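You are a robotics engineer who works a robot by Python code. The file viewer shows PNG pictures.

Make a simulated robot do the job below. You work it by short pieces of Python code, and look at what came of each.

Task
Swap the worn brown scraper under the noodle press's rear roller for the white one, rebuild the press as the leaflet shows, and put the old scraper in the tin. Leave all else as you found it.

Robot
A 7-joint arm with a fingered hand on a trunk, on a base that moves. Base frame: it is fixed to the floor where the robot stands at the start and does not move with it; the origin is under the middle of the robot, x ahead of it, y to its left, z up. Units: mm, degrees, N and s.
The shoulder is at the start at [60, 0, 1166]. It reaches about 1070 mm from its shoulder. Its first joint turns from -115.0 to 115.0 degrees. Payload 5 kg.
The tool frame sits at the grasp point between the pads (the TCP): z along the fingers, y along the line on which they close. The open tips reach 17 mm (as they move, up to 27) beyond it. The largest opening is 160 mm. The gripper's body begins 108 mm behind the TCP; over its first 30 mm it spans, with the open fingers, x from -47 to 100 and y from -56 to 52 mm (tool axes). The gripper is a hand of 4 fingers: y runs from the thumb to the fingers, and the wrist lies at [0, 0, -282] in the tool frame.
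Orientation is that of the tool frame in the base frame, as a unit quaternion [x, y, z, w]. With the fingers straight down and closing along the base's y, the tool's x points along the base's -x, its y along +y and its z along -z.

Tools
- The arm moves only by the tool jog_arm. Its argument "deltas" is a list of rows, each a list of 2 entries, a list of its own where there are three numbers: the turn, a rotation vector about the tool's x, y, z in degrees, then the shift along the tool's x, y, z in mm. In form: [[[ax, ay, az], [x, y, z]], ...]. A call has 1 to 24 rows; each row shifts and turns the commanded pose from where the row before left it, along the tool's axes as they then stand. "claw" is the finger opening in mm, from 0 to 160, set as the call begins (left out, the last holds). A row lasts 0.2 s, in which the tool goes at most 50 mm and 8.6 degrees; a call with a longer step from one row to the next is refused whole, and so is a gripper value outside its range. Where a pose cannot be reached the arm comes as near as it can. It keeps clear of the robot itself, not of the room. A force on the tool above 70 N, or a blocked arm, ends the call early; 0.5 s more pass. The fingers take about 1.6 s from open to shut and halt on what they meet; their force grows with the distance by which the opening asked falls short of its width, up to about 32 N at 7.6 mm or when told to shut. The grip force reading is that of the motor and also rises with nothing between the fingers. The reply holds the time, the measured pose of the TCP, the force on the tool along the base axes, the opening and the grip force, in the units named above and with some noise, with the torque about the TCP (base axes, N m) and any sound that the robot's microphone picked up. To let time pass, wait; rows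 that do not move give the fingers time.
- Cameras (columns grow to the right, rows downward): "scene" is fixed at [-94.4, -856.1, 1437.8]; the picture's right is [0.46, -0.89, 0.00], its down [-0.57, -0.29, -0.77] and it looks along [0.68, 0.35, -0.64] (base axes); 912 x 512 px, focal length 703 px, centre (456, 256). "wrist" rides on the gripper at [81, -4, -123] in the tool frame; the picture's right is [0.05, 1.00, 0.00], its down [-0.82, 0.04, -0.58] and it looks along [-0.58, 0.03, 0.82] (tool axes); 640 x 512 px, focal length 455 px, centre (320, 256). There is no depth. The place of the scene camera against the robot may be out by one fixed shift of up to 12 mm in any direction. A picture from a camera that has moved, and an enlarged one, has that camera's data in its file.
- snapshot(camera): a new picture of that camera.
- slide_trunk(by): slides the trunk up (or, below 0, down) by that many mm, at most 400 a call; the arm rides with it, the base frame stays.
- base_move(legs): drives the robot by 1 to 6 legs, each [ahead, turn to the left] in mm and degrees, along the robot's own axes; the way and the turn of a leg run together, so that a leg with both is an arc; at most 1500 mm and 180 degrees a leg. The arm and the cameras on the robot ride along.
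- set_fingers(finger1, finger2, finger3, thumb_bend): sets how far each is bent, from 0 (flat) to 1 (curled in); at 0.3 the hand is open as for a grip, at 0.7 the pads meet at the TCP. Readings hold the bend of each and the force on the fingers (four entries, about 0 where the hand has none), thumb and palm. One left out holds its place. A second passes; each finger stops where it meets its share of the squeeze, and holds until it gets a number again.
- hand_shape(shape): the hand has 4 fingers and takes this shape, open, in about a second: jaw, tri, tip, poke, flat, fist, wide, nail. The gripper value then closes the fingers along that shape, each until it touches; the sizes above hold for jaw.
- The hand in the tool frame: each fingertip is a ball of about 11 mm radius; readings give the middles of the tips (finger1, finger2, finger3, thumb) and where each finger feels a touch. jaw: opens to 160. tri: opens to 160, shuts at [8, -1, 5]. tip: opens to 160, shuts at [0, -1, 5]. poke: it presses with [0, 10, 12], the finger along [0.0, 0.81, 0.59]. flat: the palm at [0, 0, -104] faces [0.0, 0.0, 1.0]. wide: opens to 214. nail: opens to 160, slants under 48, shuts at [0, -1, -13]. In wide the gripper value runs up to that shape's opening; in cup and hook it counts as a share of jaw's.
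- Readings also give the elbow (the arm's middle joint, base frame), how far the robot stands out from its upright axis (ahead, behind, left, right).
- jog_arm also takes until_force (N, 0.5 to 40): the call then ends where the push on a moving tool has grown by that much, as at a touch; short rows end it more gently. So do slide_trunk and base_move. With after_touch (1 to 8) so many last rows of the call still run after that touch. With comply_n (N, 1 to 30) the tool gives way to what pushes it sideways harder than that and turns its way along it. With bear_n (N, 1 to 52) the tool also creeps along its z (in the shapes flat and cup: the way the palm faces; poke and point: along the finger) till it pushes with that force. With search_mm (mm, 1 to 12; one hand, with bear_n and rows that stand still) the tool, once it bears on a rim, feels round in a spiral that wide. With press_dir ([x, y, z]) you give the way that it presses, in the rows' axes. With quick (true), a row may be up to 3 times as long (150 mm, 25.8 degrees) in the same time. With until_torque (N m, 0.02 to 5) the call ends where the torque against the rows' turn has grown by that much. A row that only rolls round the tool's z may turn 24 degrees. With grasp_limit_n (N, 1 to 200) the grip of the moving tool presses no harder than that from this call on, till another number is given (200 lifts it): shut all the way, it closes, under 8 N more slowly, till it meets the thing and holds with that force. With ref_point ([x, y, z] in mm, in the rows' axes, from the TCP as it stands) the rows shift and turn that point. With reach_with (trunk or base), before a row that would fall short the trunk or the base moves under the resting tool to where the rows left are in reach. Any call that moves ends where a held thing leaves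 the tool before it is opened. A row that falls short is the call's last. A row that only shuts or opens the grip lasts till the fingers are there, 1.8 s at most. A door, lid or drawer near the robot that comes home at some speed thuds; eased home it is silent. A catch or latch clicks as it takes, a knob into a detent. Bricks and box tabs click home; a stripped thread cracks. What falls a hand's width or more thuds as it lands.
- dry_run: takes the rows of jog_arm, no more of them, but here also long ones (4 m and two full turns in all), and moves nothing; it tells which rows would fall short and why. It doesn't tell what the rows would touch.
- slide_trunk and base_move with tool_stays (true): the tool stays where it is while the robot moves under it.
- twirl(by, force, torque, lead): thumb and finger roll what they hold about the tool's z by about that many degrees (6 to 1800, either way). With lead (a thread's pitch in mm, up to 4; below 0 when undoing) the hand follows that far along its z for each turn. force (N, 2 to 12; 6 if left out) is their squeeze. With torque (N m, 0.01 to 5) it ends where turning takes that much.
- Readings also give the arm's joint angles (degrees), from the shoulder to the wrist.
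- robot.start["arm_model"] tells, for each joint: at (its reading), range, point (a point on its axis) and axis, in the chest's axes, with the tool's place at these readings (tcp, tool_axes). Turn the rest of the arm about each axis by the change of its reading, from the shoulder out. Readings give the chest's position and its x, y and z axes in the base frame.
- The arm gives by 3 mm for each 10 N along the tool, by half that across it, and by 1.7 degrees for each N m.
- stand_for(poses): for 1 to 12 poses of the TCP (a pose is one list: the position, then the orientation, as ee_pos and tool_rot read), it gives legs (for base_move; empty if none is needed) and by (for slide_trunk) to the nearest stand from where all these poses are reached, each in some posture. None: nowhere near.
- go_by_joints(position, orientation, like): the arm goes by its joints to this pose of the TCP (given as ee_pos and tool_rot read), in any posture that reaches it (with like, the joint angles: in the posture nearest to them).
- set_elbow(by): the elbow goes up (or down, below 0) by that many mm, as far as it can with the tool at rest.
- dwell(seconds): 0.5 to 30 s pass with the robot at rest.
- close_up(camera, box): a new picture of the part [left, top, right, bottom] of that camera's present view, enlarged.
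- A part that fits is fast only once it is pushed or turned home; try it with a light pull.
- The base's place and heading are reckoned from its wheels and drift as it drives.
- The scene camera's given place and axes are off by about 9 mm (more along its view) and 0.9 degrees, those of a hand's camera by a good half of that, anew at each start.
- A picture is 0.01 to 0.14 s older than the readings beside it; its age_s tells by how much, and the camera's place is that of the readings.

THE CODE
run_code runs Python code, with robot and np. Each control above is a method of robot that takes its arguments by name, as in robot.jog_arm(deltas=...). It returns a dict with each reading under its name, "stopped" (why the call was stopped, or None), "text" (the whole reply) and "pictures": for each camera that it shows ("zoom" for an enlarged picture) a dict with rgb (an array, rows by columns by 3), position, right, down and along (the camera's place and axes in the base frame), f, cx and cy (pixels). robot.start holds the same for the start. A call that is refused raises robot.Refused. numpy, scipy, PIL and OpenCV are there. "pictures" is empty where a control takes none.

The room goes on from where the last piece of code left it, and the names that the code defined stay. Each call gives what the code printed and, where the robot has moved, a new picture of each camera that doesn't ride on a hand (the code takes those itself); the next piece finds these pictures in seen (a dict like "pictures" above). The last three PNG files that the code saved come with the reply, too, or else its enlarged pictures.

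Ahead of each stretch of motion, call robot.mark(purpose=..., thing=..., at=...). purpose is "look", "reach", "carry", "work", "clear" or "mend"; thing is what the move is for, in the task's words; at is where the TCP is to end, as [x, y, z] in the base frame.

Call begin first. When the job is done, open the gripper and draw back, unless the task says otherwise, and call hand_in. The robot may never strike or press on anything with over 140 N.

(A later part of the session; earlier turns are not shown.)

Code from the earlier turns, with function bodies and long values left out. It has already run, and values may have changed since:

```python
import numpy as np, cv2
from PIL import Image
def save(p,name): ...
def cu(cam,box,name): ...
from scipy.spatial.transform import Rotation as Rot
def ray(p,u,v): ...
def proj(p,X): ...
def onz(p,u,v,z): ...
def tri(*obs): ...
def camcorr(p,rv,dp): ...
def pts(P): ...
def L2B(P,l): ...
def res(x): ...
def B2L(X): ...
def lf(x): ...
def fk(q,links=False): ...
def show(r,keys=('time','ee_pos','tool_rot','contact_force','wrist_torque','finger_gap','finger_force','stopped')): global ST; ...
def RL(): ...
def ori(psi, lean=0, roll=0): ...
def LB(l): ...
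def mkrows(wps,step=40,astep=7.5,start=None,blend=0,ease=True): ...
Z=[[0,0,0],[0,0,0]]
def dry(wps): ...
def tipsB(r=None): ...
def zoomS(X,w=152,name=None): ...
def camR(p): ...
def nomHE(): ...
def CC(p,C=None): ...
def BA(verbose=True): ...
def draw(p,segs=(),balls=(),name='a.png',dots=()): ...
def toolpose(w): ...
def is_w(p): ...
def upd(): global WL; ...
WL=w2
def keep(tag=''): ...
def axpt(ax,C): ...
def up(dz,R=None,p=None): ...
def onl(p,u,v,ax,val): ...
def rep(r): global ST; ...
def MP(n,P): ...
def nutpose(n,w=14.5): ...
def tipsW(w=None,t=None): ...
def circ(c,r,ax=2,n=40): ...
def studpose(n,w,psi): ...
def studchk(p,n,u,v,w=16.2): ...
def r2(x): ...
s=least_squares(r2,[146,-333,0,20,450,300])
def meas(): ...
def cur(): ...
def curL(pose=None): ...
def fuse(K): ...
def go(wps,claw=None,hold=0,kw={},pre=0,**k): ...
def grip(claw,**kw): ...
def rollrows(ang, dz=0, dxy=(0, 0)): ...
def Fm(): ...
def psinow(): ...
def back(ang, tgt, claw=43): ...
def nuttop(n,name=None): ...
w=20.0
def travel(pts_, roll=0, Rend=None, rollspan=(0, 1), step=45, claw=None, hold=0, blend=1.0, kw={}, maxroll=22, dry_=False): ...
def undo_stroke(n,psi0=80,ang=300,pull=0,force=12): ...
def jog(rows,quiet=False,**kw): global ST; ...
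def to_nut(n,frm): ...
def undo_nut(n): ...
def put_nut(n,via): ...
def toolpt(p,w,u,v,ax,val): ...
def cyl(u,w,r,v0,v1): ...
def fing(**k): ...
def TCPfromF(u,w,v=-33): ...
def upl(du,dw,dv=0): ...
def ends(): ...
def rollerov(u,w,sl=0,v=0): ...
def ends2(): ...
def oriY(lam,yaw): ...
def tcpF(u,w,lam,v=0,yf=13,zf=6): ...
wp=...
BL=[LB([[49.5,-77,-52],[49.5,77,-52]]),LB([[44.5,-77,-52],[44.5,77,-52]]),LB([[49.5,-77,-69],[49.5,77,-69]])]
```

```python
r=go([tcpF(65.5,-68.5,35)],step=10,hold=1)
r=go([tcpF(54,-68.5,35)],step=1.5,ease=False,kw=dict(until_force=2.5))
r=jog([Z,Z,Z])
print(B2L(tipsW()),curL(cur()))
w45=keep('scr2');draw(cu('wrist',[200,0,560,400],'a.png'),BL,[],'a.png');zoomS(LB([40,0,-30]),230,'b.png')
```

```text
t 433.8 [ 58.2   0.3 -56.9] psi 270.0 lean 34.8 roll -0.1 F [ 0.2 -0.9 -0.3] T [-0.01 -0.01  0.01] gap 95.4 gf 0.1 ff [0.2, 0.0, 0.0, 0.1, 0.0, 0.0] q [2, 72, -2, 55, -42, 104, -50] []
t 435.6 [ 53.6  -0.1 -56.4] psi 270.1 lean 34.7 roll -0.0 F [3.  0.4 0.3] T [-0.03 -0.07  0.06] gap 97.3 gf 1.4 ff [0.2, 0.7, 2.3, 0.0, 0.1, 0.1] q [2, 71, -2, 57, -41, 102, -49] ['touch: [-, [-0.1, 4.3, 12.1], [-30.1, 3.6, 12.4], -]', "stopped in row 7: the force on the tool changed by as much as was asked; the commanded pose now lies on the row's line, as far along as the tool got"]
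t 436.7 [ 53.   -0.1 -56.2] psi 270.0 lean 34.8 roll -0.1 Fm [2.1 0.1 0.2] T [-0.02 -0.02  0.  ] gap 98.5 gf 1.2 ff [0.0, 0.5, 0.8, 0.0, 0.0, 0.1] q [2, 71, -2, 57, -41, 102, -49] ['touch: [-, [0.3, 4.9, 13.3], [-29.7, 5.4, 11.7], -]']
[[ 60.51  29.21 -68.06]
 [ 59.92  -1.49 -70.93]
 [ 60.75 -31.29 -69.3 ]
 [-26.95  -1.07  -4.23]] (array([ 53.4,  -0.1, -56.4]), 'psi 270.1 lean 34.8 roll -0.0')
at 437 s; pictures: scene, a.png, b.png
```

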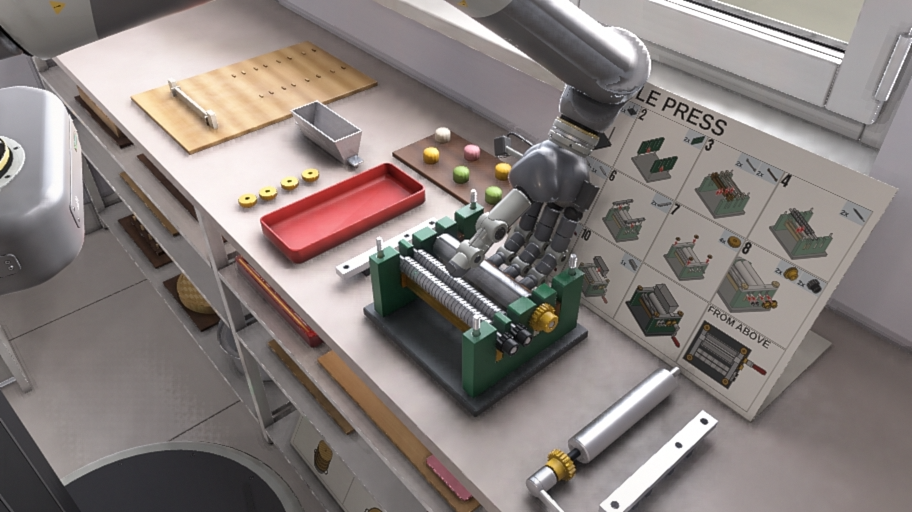

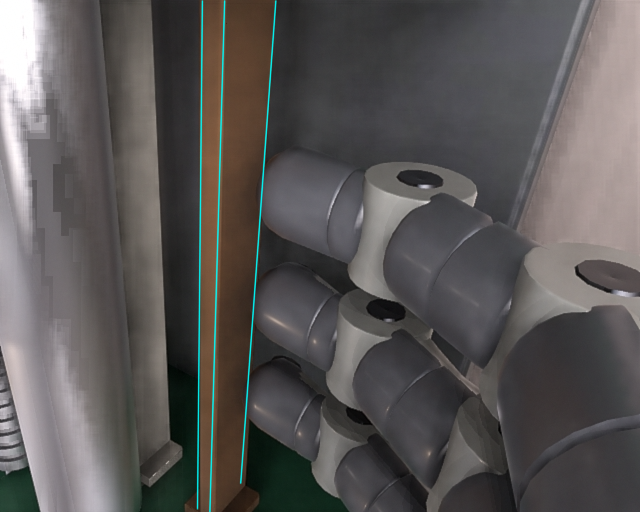

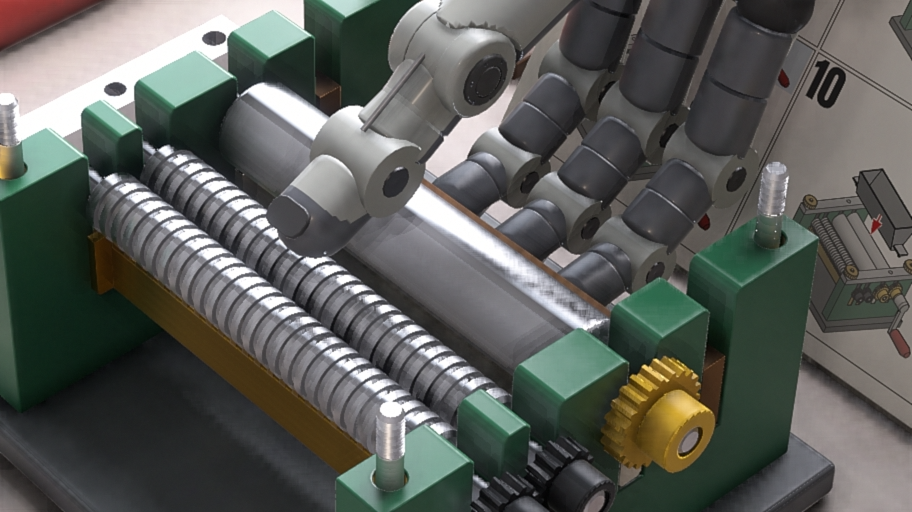

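```python
robot.mark(purpose='carry',thing='brown scraper',at=tcpF(57,-21,20)[0].tolist())
r=go([tcpF(57.3,-69,35)+(1.5,),tcpF(57.2,-45,31)],step=4,hold=2,ease=False)
print(B2L(tipsW()))
def BLo(dw,du=0): return [b+RL().apply([du,0,dw]) for b in BL]
w46=keep('scr3');draw(cu('wrist',[200,0,560,400],'a.png'),BLo(23,-1),[],'a.png');zoomS(LB([40,0,-30]),230,'b.png')
```

```text
t 439.1 [ 50.8   1.7 -33.1] psi 270.2 lean 31.0 roll -0.1 Fm [ 8.   0.  -2.5] T [ 0.01 -0.13  0.12] gap 96.5 gf 4.4 ff [1.7, 3.3, 4.8, 0.1, 0.0, 0.0] q [3, 65, -1, 65, -38, 96, -46] ['touch: [[30.4, 4.9, 10.2], [-0.2, 4.0, 9.7], [-29.7, 4.6, 11.4], -]']
[[ 59.4   31.81 -43.3 ]
 [ 58.25   2.51 -44.33]
 [ 58.53 -28.49 -45.51]
 [-32.17   1.43  13.71]]
at 439 s; pictures: scene, a.png, b.png
```

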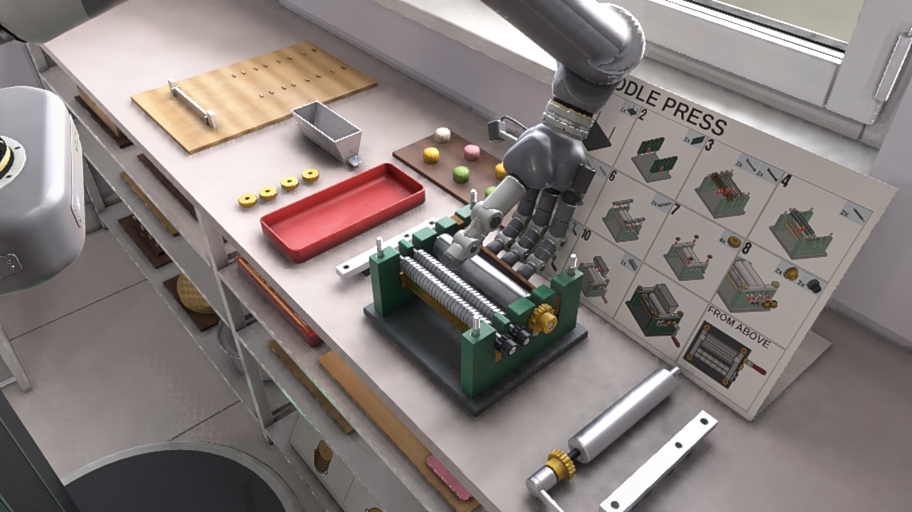

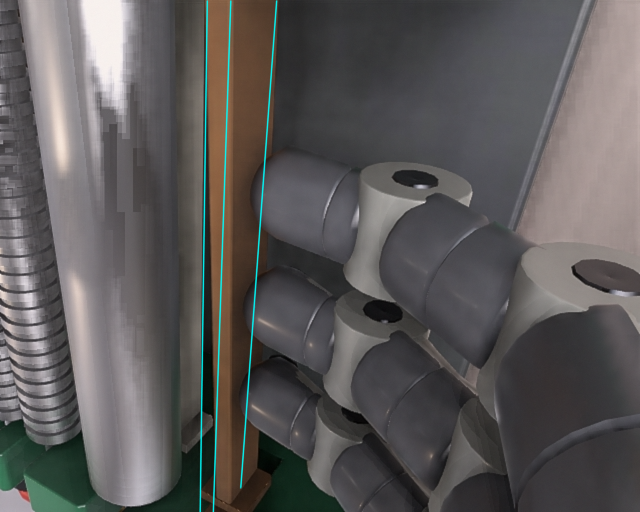

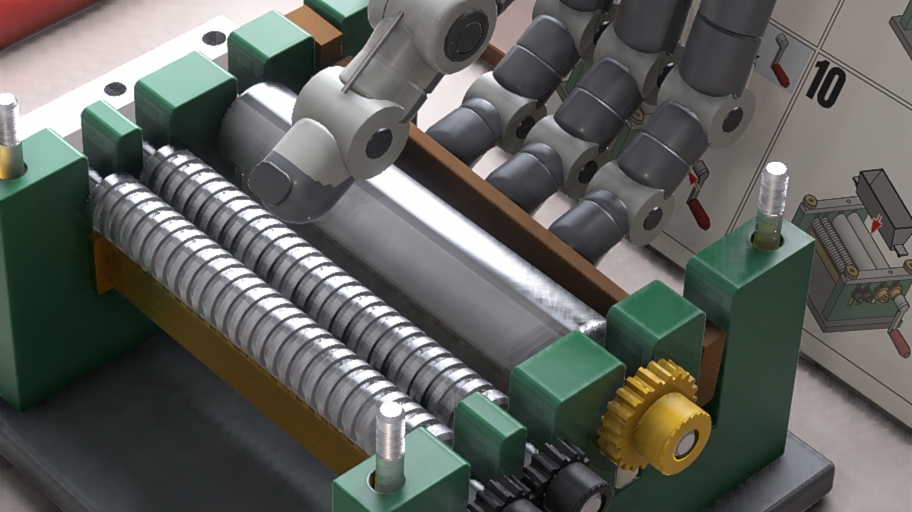

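```python
sa=zoomS(LB([47,88,-20]),100,'a.png');sb=zoomS(LB([47,-92,-35]),100,'b.png')
```

```text
at 439 s; pictures: a.png, b.png
```

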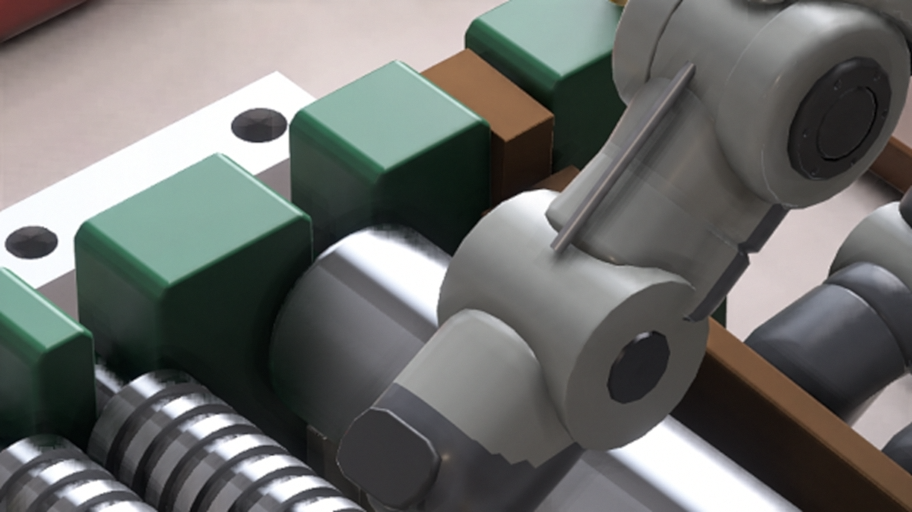

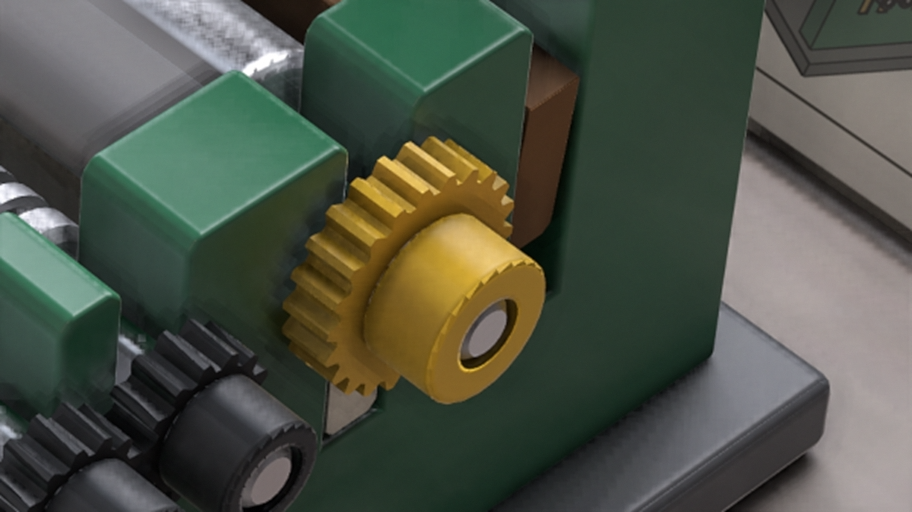

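```python
print('L top inner front',onl(sa,504,141,0,41.5),'L top inner rear',onl(sa,553,117,0,50.5),'L top outer rear',onl(sa,468,49,0,50.5))
print('R top outer front',onl(sb,529,107,0,41.5),'R top outer rear',onl(sb,577,78,0,50.5),'R bottom rear',onl(sb,551,225,0,50.5))
print('plates', onl(sa,489,124,2,-12),onl(sb,532,33,2,-12))
```

```text
L top inner front [ 41.5   78.8  -16.96] L top inner rear [ 50.5   78.18 -16.7 ] L top outer rear [ 50.5   97.5  -15.06]
R top outer front [ 41.5  -99.59 -28.6 ] R top outer rear [ 50.5  -99.81 -28.8 ] R bottom rear [ 50.5  -98.36 -57.3 ]
plates [ 38.34  78.44 -12.  ] [  38.25 -101.34  -12.  ]
at 439 s; pictures: none, as the robot has not moved
```

```python
def tcpF(u,w,lam,v=0,yf=13,zf=6,psi=270.8):
    l=np.radians(lam);y=np.array([np.cos(l),-np.sin(l)]);z=np.array([-np.sin(l),-np.cos(l)]);p=np.array([u,w])-yf*y-zf*z
    return (LB([p[0],v,p[1]]),Rot.from_euler('z',psi-270,degrees=True)*ori(270,lam))
robot.mark(purpose='mend',thing='brown scraper',at=tcpF(57,-73,35)[0].tolist())
r=go([tcpF(58.3,-60,34),tcpF(62,-68,35),tcpF(61,-74,35)],step=4,hold=2,ease=False)
print(B2L(tipsW()))
w46=keep('scr4');draw(cu('wrist',[200,0,560,400],'a.png'),BLo(0,-1),[],'a.png');Image.fromarray(ends2().astype(np.uint8)).save('b.png')
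```

```text
t 440.6 [ 52.3   1.6 -47.4] psi 270.4 lean 34.1 roll -0.3 F [ 3.6 -0.8 -2.7] T [-0.04 -0.03 -0.1 ] gap 95.8 gf 3.0 ff [2.9, 0.5, 0.4, 0.0, 0.0, 0.0] q [2, 69, -2, 60, -41, 101, -48] ['touch: [[29.6, 3.1, 8.5], [-0.2, 4.5, 12.0], [-30.2, 5.1, 11.9], -]', 'stopped in row 6: the held thing left the tool; the commanded pose is now the measured one']
[[ 57.38  31.74 -57.69]
 [ 59.56   1.56 -59.82]
 [ 60.16 -28.34 -60.88]
 [-28.45   0.47   3.54]]
at 441 s; pictures: scene, a.png, b.png
```

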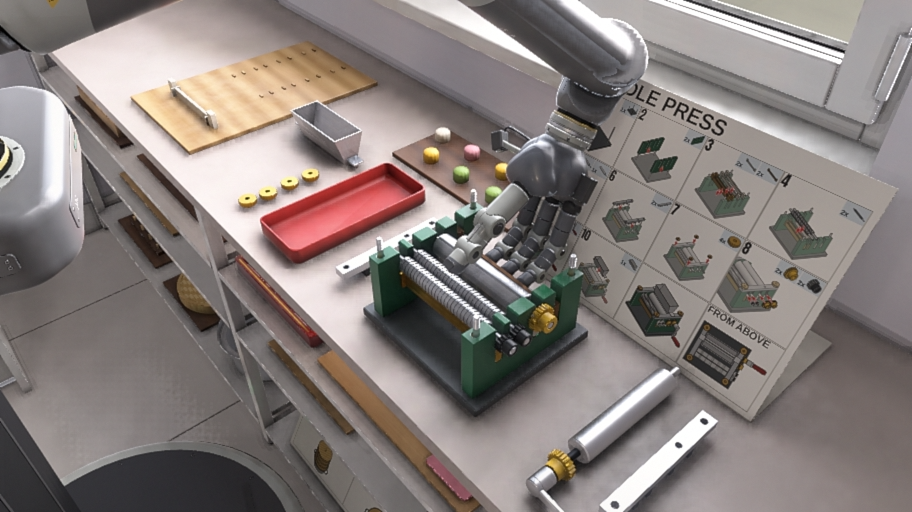

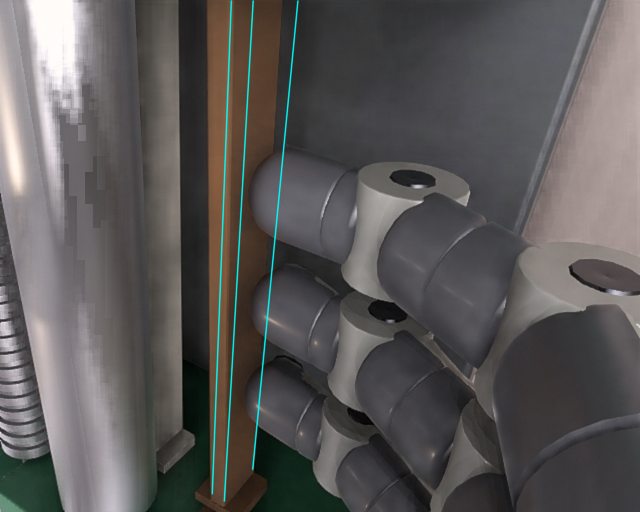

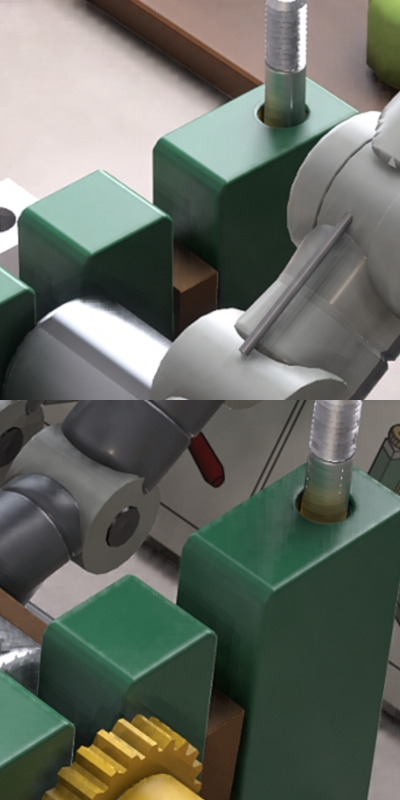

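```python
r=go([tcpF(63,-66,35),tcpF(61.5,-74.5,35)],step=4,hold=2,ease=False)
if r['bad']: r=go([tcpF(63,-68,35),tcpF(61.5,-74.5,35)],step=4,hold=2,ease=False)
print(B2L(tipsW()),ST['fingertips'])
w46=keep('scr4');draw(cu('wrist',[200,0,560,400],'a.png'),BLo(0,-1),[],'a.png');Image.fromarray(ends2().astype(np.uint8)).save('b.png')
```

```text
t 441.8 [ 52.9  -0.1 -54.1] psi 270.5 lean 35.0 roll -0.6 F [-0.1 -0.2  0.7] T [-0.05  0.01 -0.02] gap 99.3 gf 0.0 ff [0.1, 0.1, 0.0, 0.0, 0.0, 0.0] q [2, 71, -3, 57, -42, 103, -50] ['stopped in row 4: the held thing left the tool; the commanded pose is now the measured one']
t 442.9 [ 54.9  -1.3 -62.4] psi 270.6 lean 35.0 roll -0.6 Fm [ 0.4  0.4 -0.3] T [-0.02  0.02  0.03] gap 98.3 gf 0.1 ff [0.0, 0.0, 0.1, 0.0, 0.0, 0.0] q [2, 72, -3, 56, -42, 103, -50] []
[[ 61.99  28.63 -74.34]
 [ 62.66  -1.06 -75.22]
 [ 62.92 -31.16 -76.18]
 [-24.67  -2.58 -10.27]] [[30.2, 12.0, 5.6], [0.5, 12.8, 6.2], [-29.6, 13.3, 7.1], [-0.1, -96.0, 3.1]]
at 443 s; pictures: scene, a.png, b.png
```

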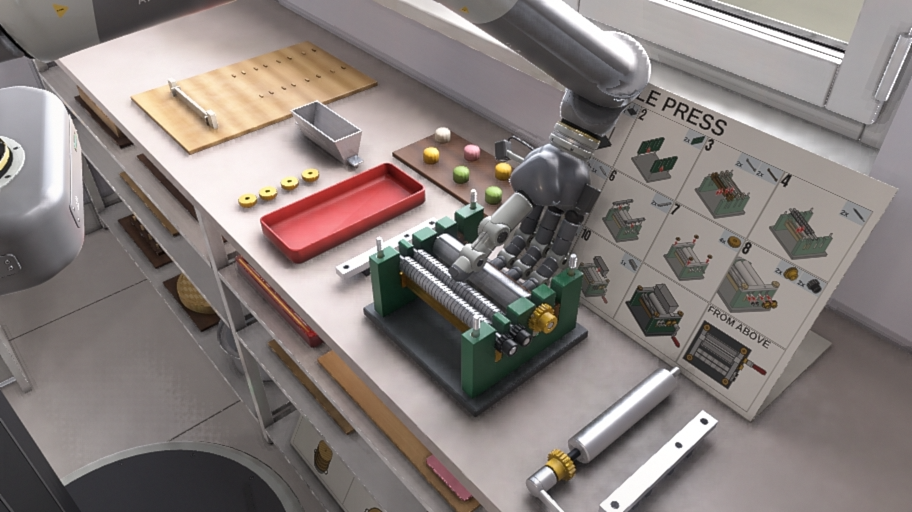

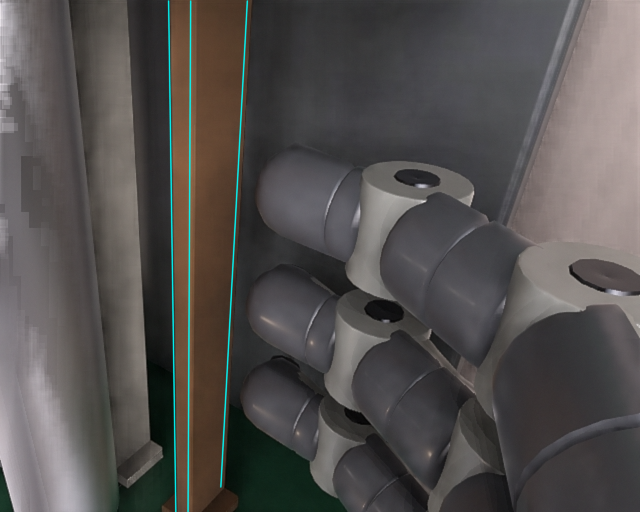

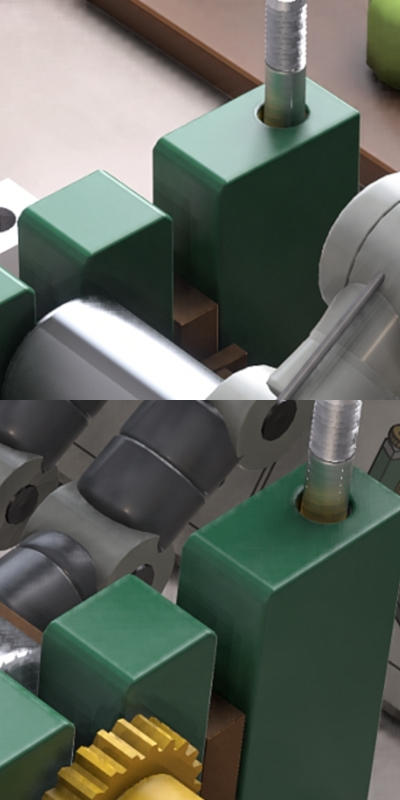

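```python
import inspect
print(curL())
```

```text
(array([ 54.9,  -1.3, -62.4]), 'psi 270.6 lean 35.0 roll -0.6')
at 443 s; pictures: none, as the robot has not moved
```

```python
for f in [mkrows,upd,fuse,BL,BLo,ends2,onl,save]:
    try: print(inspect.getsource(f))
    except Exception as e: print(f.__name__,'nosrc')
w=robot.snapshot(camera='wrist')['pictures']['wrist'];save(w,'a.png')
z=zoomS(LB([30,0,-30]),260,'b.png')
s=robot.snapshot(camera='scene')['pictures']['scene'];save(s,'c.png')
print(B2L(tipsW()).round(1) if False else [B2L(t).round(1) for t in tipsW()])
print(ST['text'])
```

```text
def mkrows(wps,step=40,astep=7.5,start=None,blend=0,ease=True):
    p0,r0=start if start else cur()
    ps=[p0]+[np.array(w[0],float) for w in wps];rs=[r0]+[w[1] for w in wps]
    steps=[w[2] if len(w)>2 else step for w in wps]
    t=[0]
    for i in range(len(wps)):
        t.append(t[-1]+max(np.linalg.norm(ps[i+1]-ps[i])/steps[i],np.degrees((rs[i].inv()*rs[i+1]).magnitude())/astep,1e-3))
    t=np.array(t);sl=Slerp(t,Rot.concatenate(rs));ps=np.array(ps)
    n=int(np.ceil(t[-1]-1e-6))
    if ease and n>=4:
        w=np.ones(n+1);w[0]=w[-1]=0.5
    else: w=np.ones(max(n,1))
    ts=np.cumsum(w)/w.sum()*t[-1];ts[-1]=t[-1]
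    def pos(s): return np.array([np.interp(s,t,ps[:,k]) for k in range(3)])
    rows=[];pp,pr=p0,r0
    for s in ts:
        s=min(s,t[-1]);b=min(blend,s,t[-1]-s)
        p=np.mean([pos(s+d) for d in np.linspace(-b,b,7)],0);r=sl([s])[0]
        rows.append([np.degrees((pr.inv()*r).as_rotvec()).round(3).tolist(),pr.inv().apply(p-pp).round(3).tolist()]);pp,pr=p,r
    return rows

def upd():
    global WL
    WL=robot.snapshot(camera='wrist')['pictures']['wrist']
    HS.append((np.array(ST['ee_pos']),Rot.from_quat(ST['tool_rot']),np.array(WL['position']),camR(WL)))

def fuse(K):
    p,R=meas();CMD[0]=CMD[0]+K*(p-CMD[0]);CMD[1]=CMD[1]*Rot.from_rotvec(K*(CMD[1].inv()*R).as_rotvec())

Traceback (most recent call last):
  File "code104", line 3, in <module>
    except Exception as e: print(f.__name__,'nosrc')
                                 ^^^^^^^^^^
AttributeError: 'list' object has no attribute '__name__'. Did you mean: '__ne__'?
at 443 s; pictures: none, as the robot has not moved
```

```python
w=robot.snapshot(camera='wrist')['pictures']['wrist'];save(w,'a.png')
z=zoomS(LB([30,0,-30]),260,'b.png')
s=robot.snapshot(camera='scene')['pictures']['scene'];save(s,'c.png')
print([B2L(t).round(1) for t in tipsW()])
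print(ST['text'])
```

```text
[array([ 62. ,  28.6, -74.3]), array([ 62.7,  -1.1, -75.2]), array([ 62.9, -31.2, -76.2]), array([-24.7,  -2.6, -10.3])]
time: 442.9
ee_pos: [544.2, -593.6, 801.9]
tool_rot: [0.792, 0.531, -0.169, -0.248]
contact_force: [-0.5, -0.7, -0.1]
mean force: [0.51, 0.19, -0.26]
wrist_torque: [-0.01, 0.03, 0.03]
finger_gap: 98.3
finger_force: 0.1
shape: fingers
bend: [0.69, 0.69, 0.69, 0.31]
finger forces: [0.0, 0.0, 0.1, 0.0, 0.0, 0.0]
fingertips: [[30.2, 12.0, 5.6], [0.5, 12.8, 6.2], [-29.6, 13.3, 7.1], [-0.1, -96.0, 3.1]]
joint angles: [1.5, 72.3, -2.7, 55.5, -41.6, 102.8, -49.5]
elbow: [455.3, -421.2, 1242.9]
joints allow a turn about the tool's z of: [290.0, -130.0]
trunk travel left (down, up): [-772.0, 218.0]
robot x, y, heading: [128.5, -131.0, -40.2]
stands out: [839.0, 302.0, 345.0, 345.0]
chest position: [125.0, -127.5, 1161.8]
chest axes: [[0.7638, -0.6454, -0.0001], [0.6454, 0.7638, -0.0001], [0.0001, 0.0, 1.0]]
at 443 s; pictures: a.png, b.png, c.png
```

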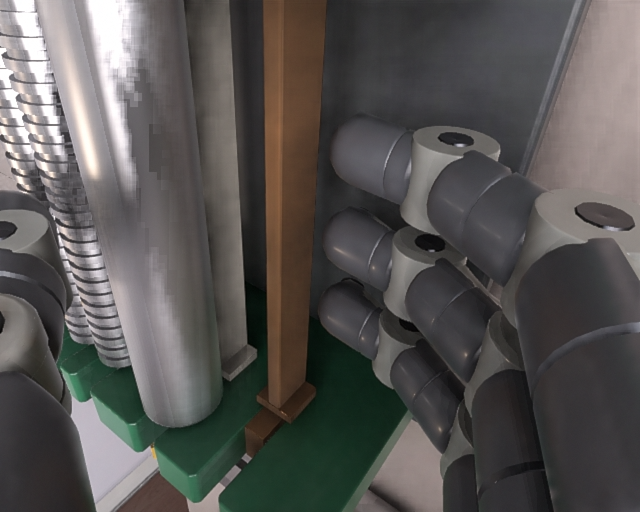

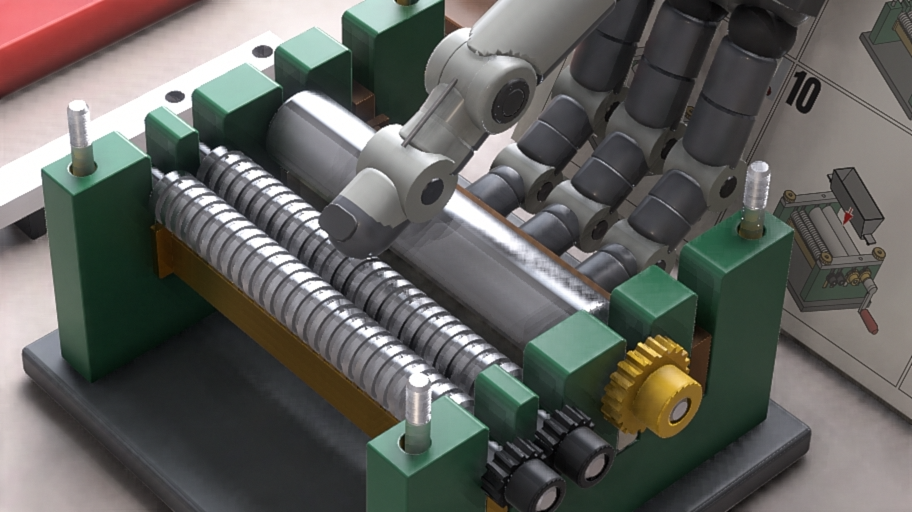

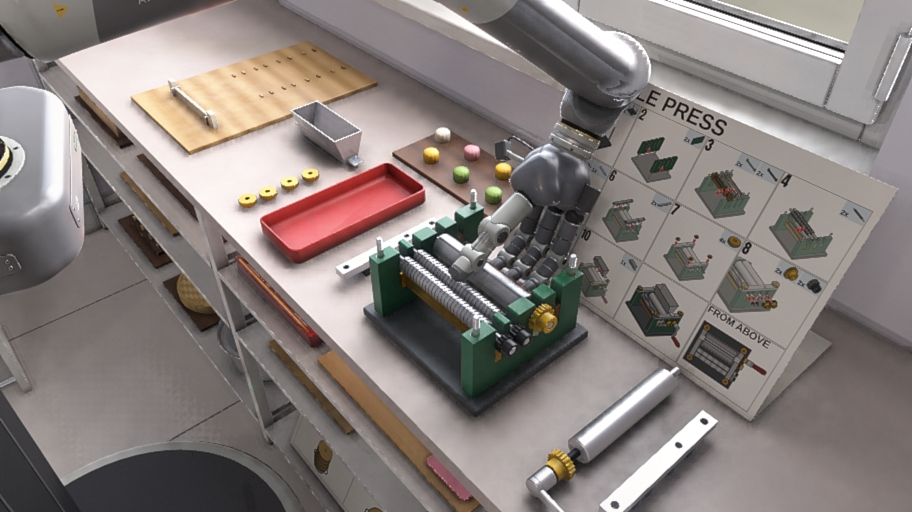

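```python
FT=np.array([[30.2,12.0,5.6],[0.5,12.8,6.2],[-29.6,13.3,7.1]])
def poseF(u,w,lam,v=-1.0,FT=FT):
    R=ori(270,lam);d=R.apply(FT[0]-FT[2]);d/=np.linalg.norm(d);e=RL().apply([0,1,0])
    ax=np.cross(d,e);R=Rot.from_rotvec(ax/np.linalg.norm(ax)*np.arcsin(np.linalg.norm(ax)))*R
    return (LB([u,v,w])-R.apply(FT.mean(0)),R)
pp=poseF(56.5,-73.5,35);print(curL(pp))
robot.mark(purpose='reach',thing='worn brown scraper',at=pp[0].round(1).tolist())
r=go([poseF(60.5,-73.8,35)],step=3)
r=go([poseF(56.8,-73.5,35)],step=1.0,ease=False,hold=2,kw=dict(until_force=3.5))
print([B2L(t).round(1) for t in tipsW()],ST['text'].split('\n')[-1])
save(WL,'a.png')
Image.fromarray(ends2().astype(np.uint8)).save('b.png')
```

```text
(array([ 49.7,  -0.9, -61. ]), 'psi 268.5 lean 35.0 roll -1.4')
t 443.6 [ 54.7  -1.  -61.7] psi 268.6 lean 34.9 roll -1.2 F [-0.3  0.2 -0.8] T [ 0.05  0.04 -0.02] gap 98.3 gf 0.3 ff [0.0, 0.1, 0.0, 0.0, 0.0, 0.1] q [1, 72, -3, 56, -41, 102, -47] []
t 445.0 [ 51.8  -2.2 -62.5] psi 268.7 lean 34.9 roll -1.2 Fm [1.1 0.1 0. ] T [0.01 0.02 0.03] gap 98.3 gf 0.9 ff [0.1, 0.5, 1.0, 0.0, 0.1, 0.1] q [1, 71, -3, 58, -41, 101, -47] ['touch: [-, [0.0, 3.3, 7.1], [-30.3, 4.0, 8.8], -]']
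[array([ 59. ,  27.2, -75. ]), array([ 59.9,  -3.2, -75. ]), array([ 59.8, -33. , -74.1]), array([-28.1,  -1. , -10.2])] chest axes: [[0.7639, -0.6454, -0.0002], [0.6454, 0.7639, -0.0001], [0.0002, -0.0001, 1.0]]
at 445 s; pictures: scene, a.png, b.png
```

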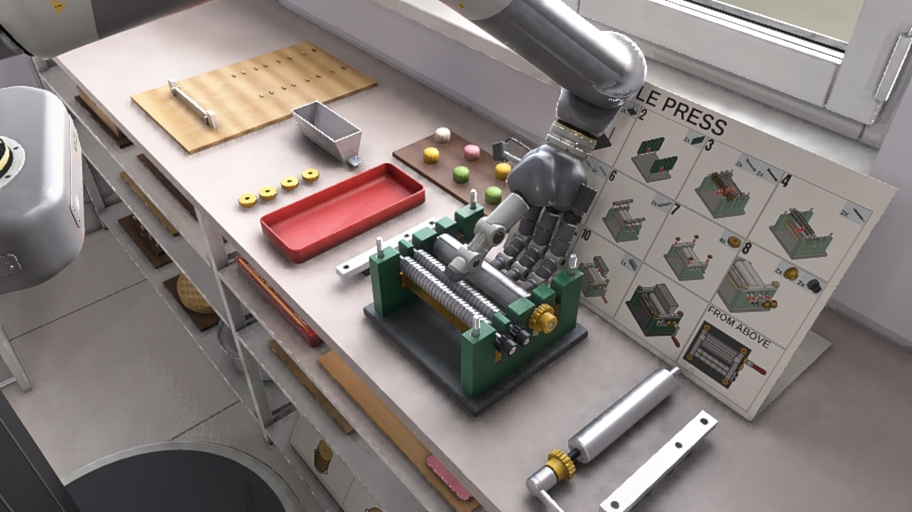

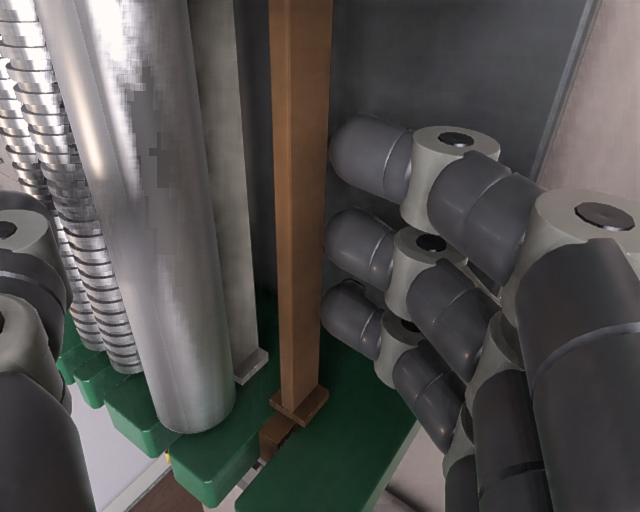

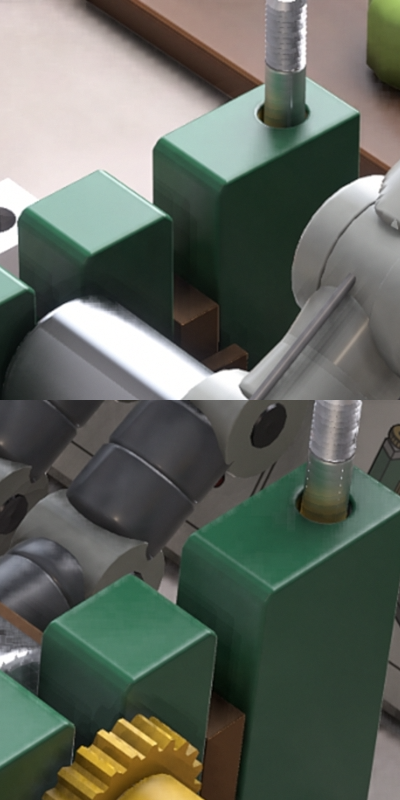

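```python
print(curL(cur()))
robot.mark(purpose='carry',thing='worn brown scraper',at=LB([52,-1,-14]).round(1).tolist())
r=go([upl(-1.5,0.5)],hold=1)
print(ST['text'].split('touch')[-1][:90] if 'touch' in ST['text'] else '')
r=go([upl(0,8)],step=3,hold=2,ease=False)
print([B2L(t).round(1) for t in tipsW()])
save(WL,'a.png')
Image.fromarray(ends2().astype(np.uint8)).save('b.png')
```

```text
(array([ 50.5,  -1.3, -61.5]), 'psi 268.5 lean 35.0 roll -1.4')
t 445.9 [ 51.6  -1.1 -60.6] psi 268.9 lean 34.7 roll -1.3 F [5.  0.4 0.1] T [-0.   -0.04  0.07] gap 98.4 gf 2.2 ff [0.3, 1.7, 2.9, 0.0, 0.0, 0.1] q [1, 71, -3, 58, -41, 100, -47] ['touch: [-, [-0.4, 3.8, 8.7], [-30.0, 4.2, 8.4], -]']
: [-, [-0.4, 3.8, 8.7], [-30.0, 4.2, 8.4], -]
joint angles: [1.2, 70.9, -2.9, 58.2, -40.9,
t 447.3 [ 51.1   0.3 -53.3] psi 268.8 lean 34.8 roll -1.1 Fm [ 2.6 -0.3 -0.8] T [-0.04 -0.06  0.1 ] gap 97.0 gf 2.5 ff [1.4, 0.1, 3.1, 0.0, 0.1, 0.0] q [1, 70, -3, 58, -41, 101, -47] ['touch: [[30.6, 2.8, 7.9], -, [-30.2, 2.7, 8.0], -]']
[array([ 57.4,  29.8, -66.8]), array([ 57.8,   0.5, -64.9]), array([ 57.7, -30.1, -65. ]), array([-29.1,   2.2,  -1.2])]
at 447 s; pictures: scene, a.png, b.png
```

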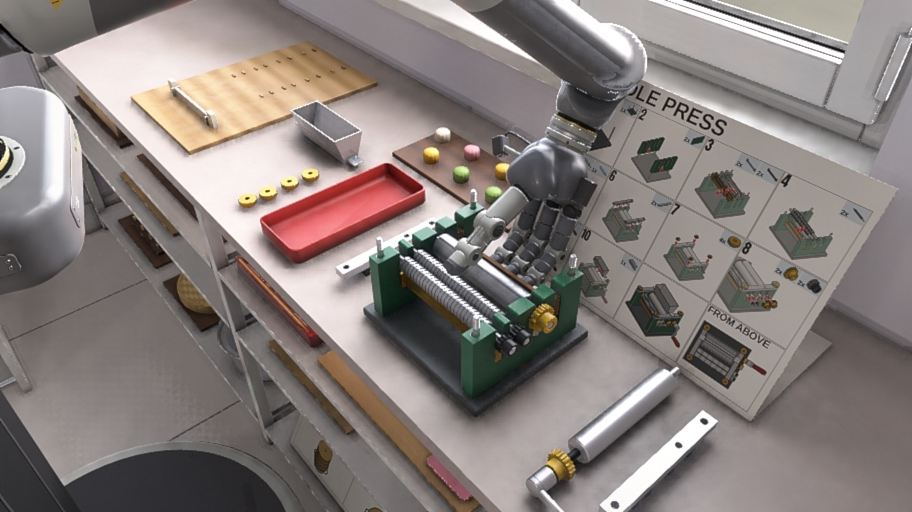

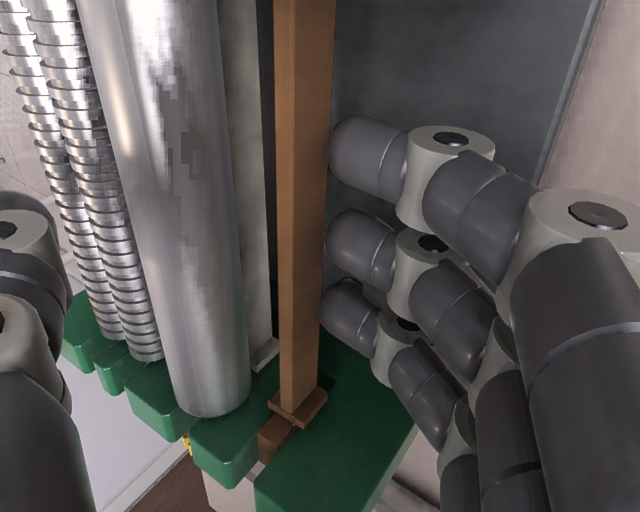

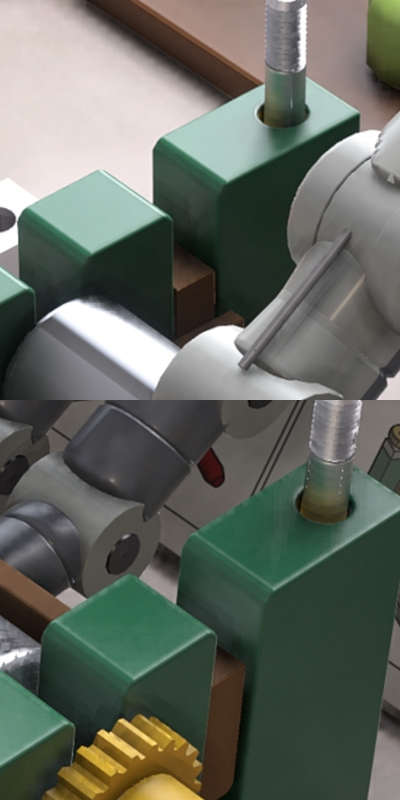

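```python
p,R=cur();c=B2L(p+R.apply(FT.mean(0)));print('cmd ball',c.round(1))
r=go([poseF(c[0],-24.5,28,v=c[1])],step=7,hold=2)
print([B2L(t).round(1) for t in tipsW()])
save(WL,'a.png')
Image.fromarray(ends2().astype(np.uint8)).save('b.png')
```

```text
cmd ball [ 55.8  -1.4 -65.4]
t 449.2 [ 50.5   0.2 -13.3] psi 268.8 lean 28.0 roll -1.3 Fm [ 4.  -0.1 -1.4] T [-0.02 -0.06 -0.01] gap 97.5 gf 2.0 ff [1.2, 1.8, 0.6, 0.0, 0.1, 0.0] q [3, 60, -1, 70, -37, 91, -42] ['touch: [[30.3, 3.6, 8.1], [0.8, 2.8, 7.3], [-29.8, 4.0, 7.4], -]']
[array([ 58.8,  28.9, -26.3]), array([ 59. ,  -1.1, -25.4]), array([ 59.3, -30.7, -25. ]), array([-35.2,   1.2,  28.8])]
at 449 s; pictures: scene, a.png, b.png
```

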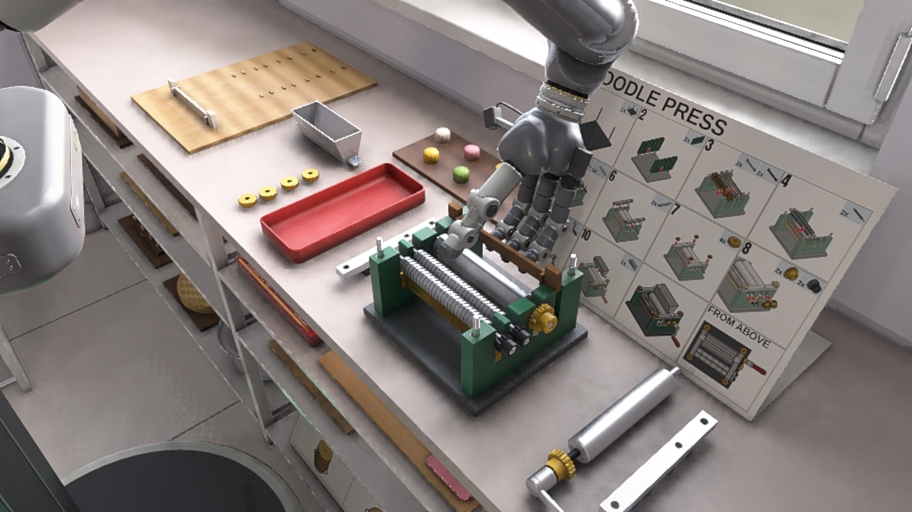

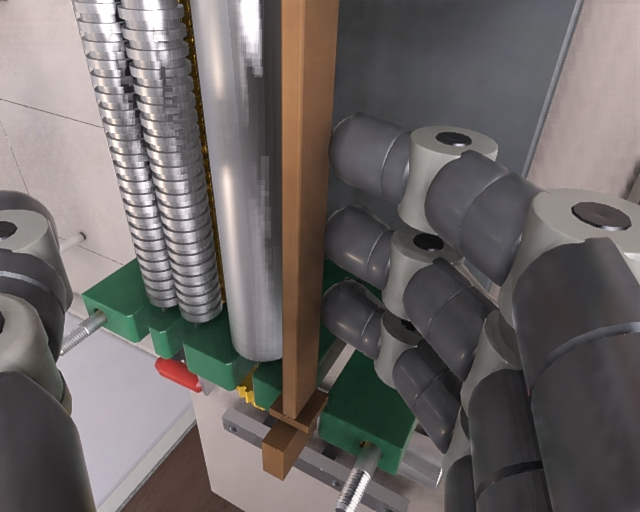

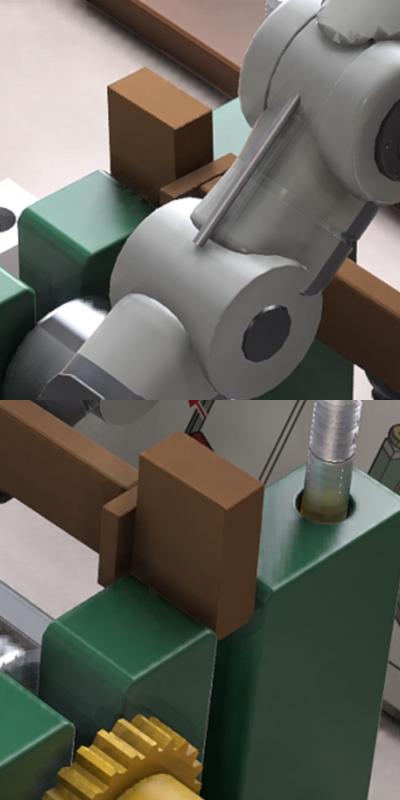

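```python
r=fing(thumb_bend=0.70)
print(ST['text'].split('touch')[-1][:130] if 'touch' in ST['text'] else '')
print([B2L(t).round(1) for t in tipsW()])
save(WL,'a.png')
Image.fromarray(ends2().astype(np.uint8)).save('b.png')
```

```text
t 450.5 [ 47.    0.7 -11. ] psi 268.6 lean 28.3 roll -1.4 Fm [ 2.3 -0.2 -0.3] T [ 0.04  0.21 -0.05] gap 31.3 gf 4.2 ff [0.9, 0.1, 0.0, 0.0, 6.8, 0.1] q [3, 60, -1, 70, -37, 91, -42] ['touch: [[31.9, 1.5, 7.1], -, -, [5.5, -27.8, 23.3]]']
bend [0.7, 0.69, 0.71, 0.7] tips [[29.8, 10.6, 6.4], [-0.1, 11.2, 8.1], [-29.6, 8.5, 5.0], [0.0, -23.1, 10.0]]
: [[31.9, 1.5, 7.1], -, -, [5.5, -27.8, 23.3]]
joint angles: [2.6, 59.9, -1.4, 70.2, -37.0, 91.0, -42.4]
elbow: [428.2, -410.8, 13
[array([ 53.6,  29.8, -22.2]), array([ 53.1,  -0.2, -23. ]), array([ 52. , -29.5, -18.1]), array([22. ,  0.6, -8.4])]
at 451 s; pictures: scene, a.png, b.png
```

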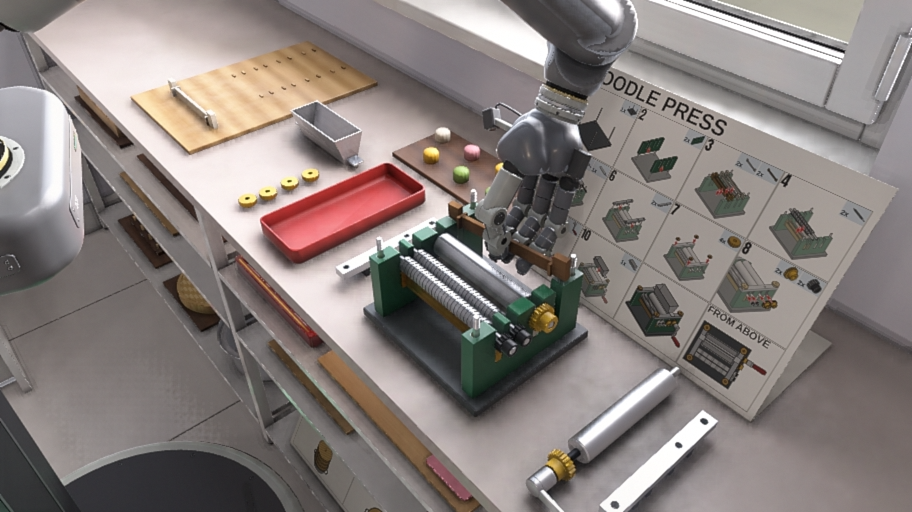

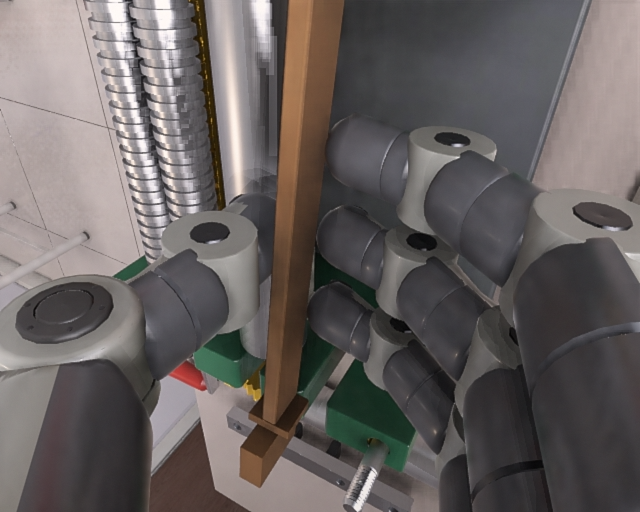

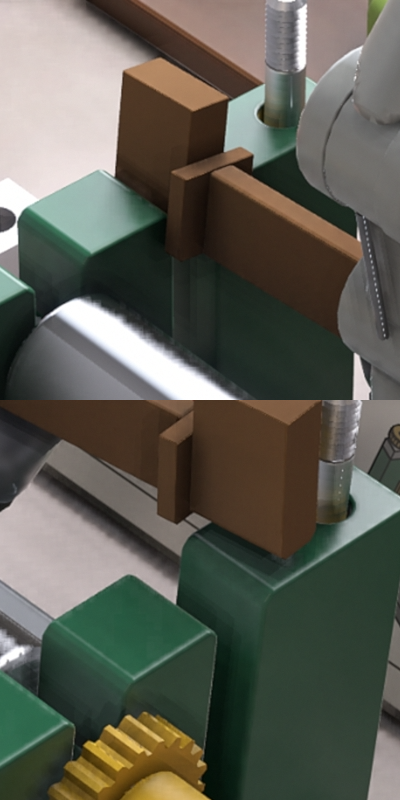

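```python
print(ST['text'])
z=zoomS(LB([45,0,-5]),220,'b.png')
p=cu('wrist',[160,150,440,374],'a.png')
p=cu('wrist',[170,330,400,512],'c.png')
```

```text
time: 450.5
ee_pos: [538.7, -589.2, 852.1]
tool_rot: [0.812, 0.53, -0.147, -0.195]
contact_force: [-1.6, 0.6, 5.9]
mean force: [2.05, -1.08, -0.26]
wrist_torque: [0.12, 0.18, -0.05]
finger_gap: 31.3
finger_force: 4.2
shape: fingers
bend: [0.7, 0.69, 0.71, 0.7]
finger forces: [0.9, 0.1, 0.0, 0.0, 6.8, 0.1]
fingertips: [[29.8, 10.6, 6.4], [-0.1, 11.2, 8.1], [-29.6, 8.5, 5.0], [0.0, -23.1, 10.0]]
touch: [[31.9, 1.5, 7.1], -, -, [5.5, -27.8, 23.3]]
joint angles: [2.6, 59.9, -1.4, 70.2, -37.0, 91.0, -42.4]
elbow: [428.2, -410.8, 1320.9]
trunk travel left (down, up): [-772.0, 218.0]
robot x, y, heading: [128.5, -131.0, -40.2]
stands out: [803.0, 302.0, 345.0, 345.0]
chest position: [125.9, -127.7, 1162.7]
chest axes: [[0.7638, -0.6454, 0.0003], [0.6454, 0.7638, -0.0001], [-0.0002, 0.0003, 1.0]]
at 451 s; pictures: b.png, a.png, c.png
```

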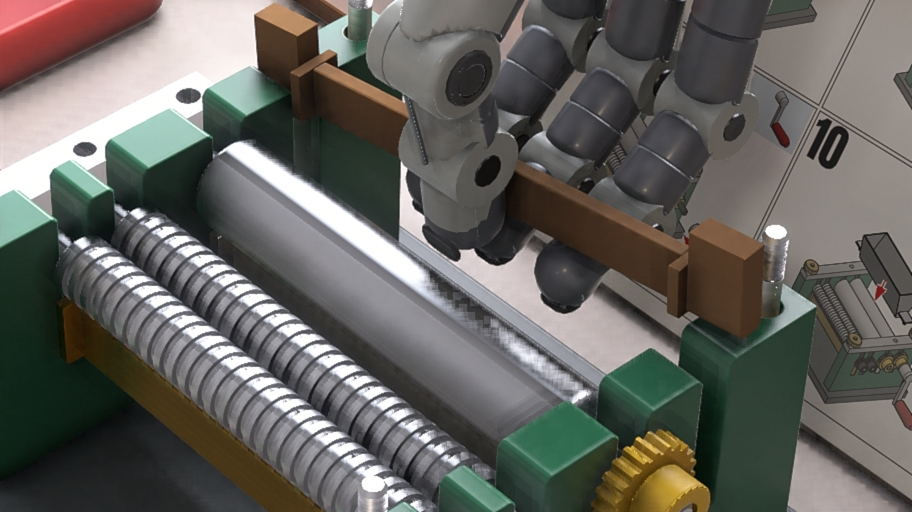

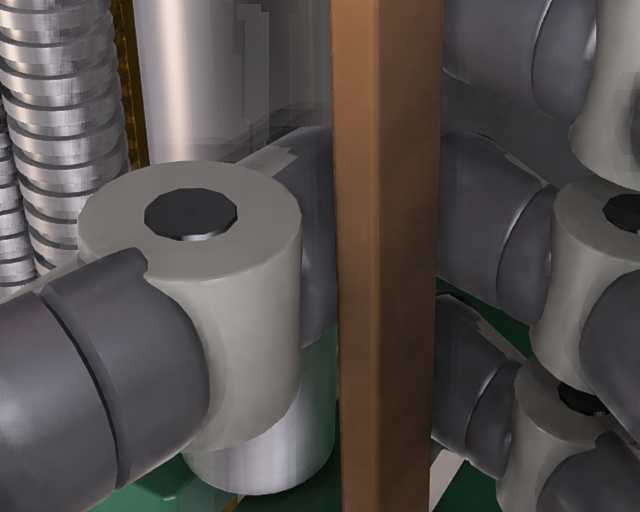

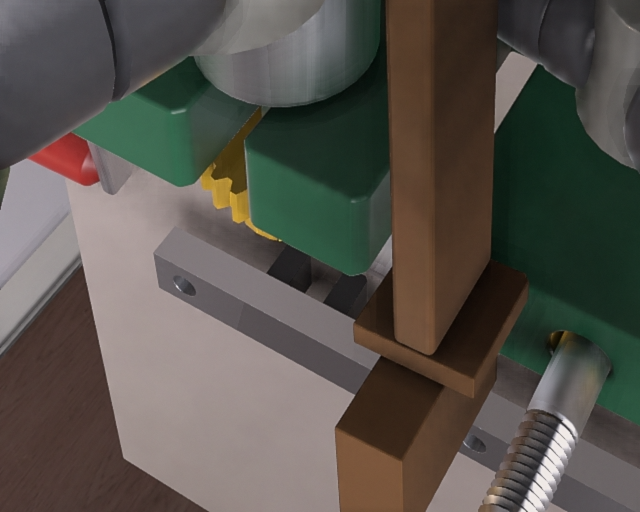

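```python
zs=z;pc=p
def tri2(obs):
    A=np.zeros((3,3));b=np.zeros(3);L=[]
    for p_,u_,v_ in obs:
        o,d=ray(CC(p_),u_,v_);d=d/np.linalg.norm(d);M=np.eye(3)-np.outer(d,d);A+=M;b+=M@o;L.append((o,M))
    X=np.linalg.solve(A,b);return B2L(X).round(1),[round(float(np.linalg.norm(M@(X-o))),2) for o,M in L]
print('R inner front top',tri2([(zs,690,230),(pc,335,430)]))
print('R inner rear top',tri2([(zs,722,220),(pc,402,459)]))
print('R flange inner front top',tri2([(zs,667,265),(pc,355,337)]))
print('L inner front top',onl(zs,287,33,1,80).round(1),'L outer front top',onl(zs,255,14,1,100).round(1),'L inner rear top',onl(zs,316,22,1,80).round(1))
print('L flange front top/bottom',onl(zs,297,74,1,77).round(1),onl(zs,299,119,1,77).round(1))
print('R outer front top/bottom',onl(zs,730,253,1,-100).round(1),onl(zs,740,338,1,-100).round(1),onl(zs,727,330,1,-100).round(1))
print([B2L(b).round(1).tolist() for b in BL][:3])
print(curL(cur()))
```

```text
R inner front top (array([ 56.5, -76.1,  19.4]), [0.17, 0.17])
R inner rear top (array([ 66.3, -78.2,  18.3]), [1.07, 1.07])
R flange inner front top (array([ 51.9, -73.9,   7.9]), [1.21, 1.21])
L inner front top [37.6 80.  12.3] L outer front top [ 41.  100.    7.2] L inner rear top [49.7 80.  10.8]
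L flange front top/bottom [39. 77. -3.] [ 39.7  77.  -21.5]
R outer front top/bottom [  45.7 -100.    32.2] [  54.7 -100.    -5. ] [  48.4 -100.     1.8]
[[[49.5, -77.0, -52.0], [49.5, 77.0, -52.0]], [[44.5, -77.0, -52.0], [44.5, 77.0, -52.0]], [[49.5, -77.0, -69.0], [49.5, 77.0, -69.0]]]
(array([ 47.6,  -1.3, -13. ]), 'psi 268.6 lean 28.0 roll -1.4')
at 451 s; pictures: none, as the robot has not moved
```

```python
zR=zoomS(LB([58,-85,3]),90,'a.png');zL=zoomS(LB([46,85,-3]),90,'b.png')
```

```text
at 451 s; pictures: a.png, b.png
```

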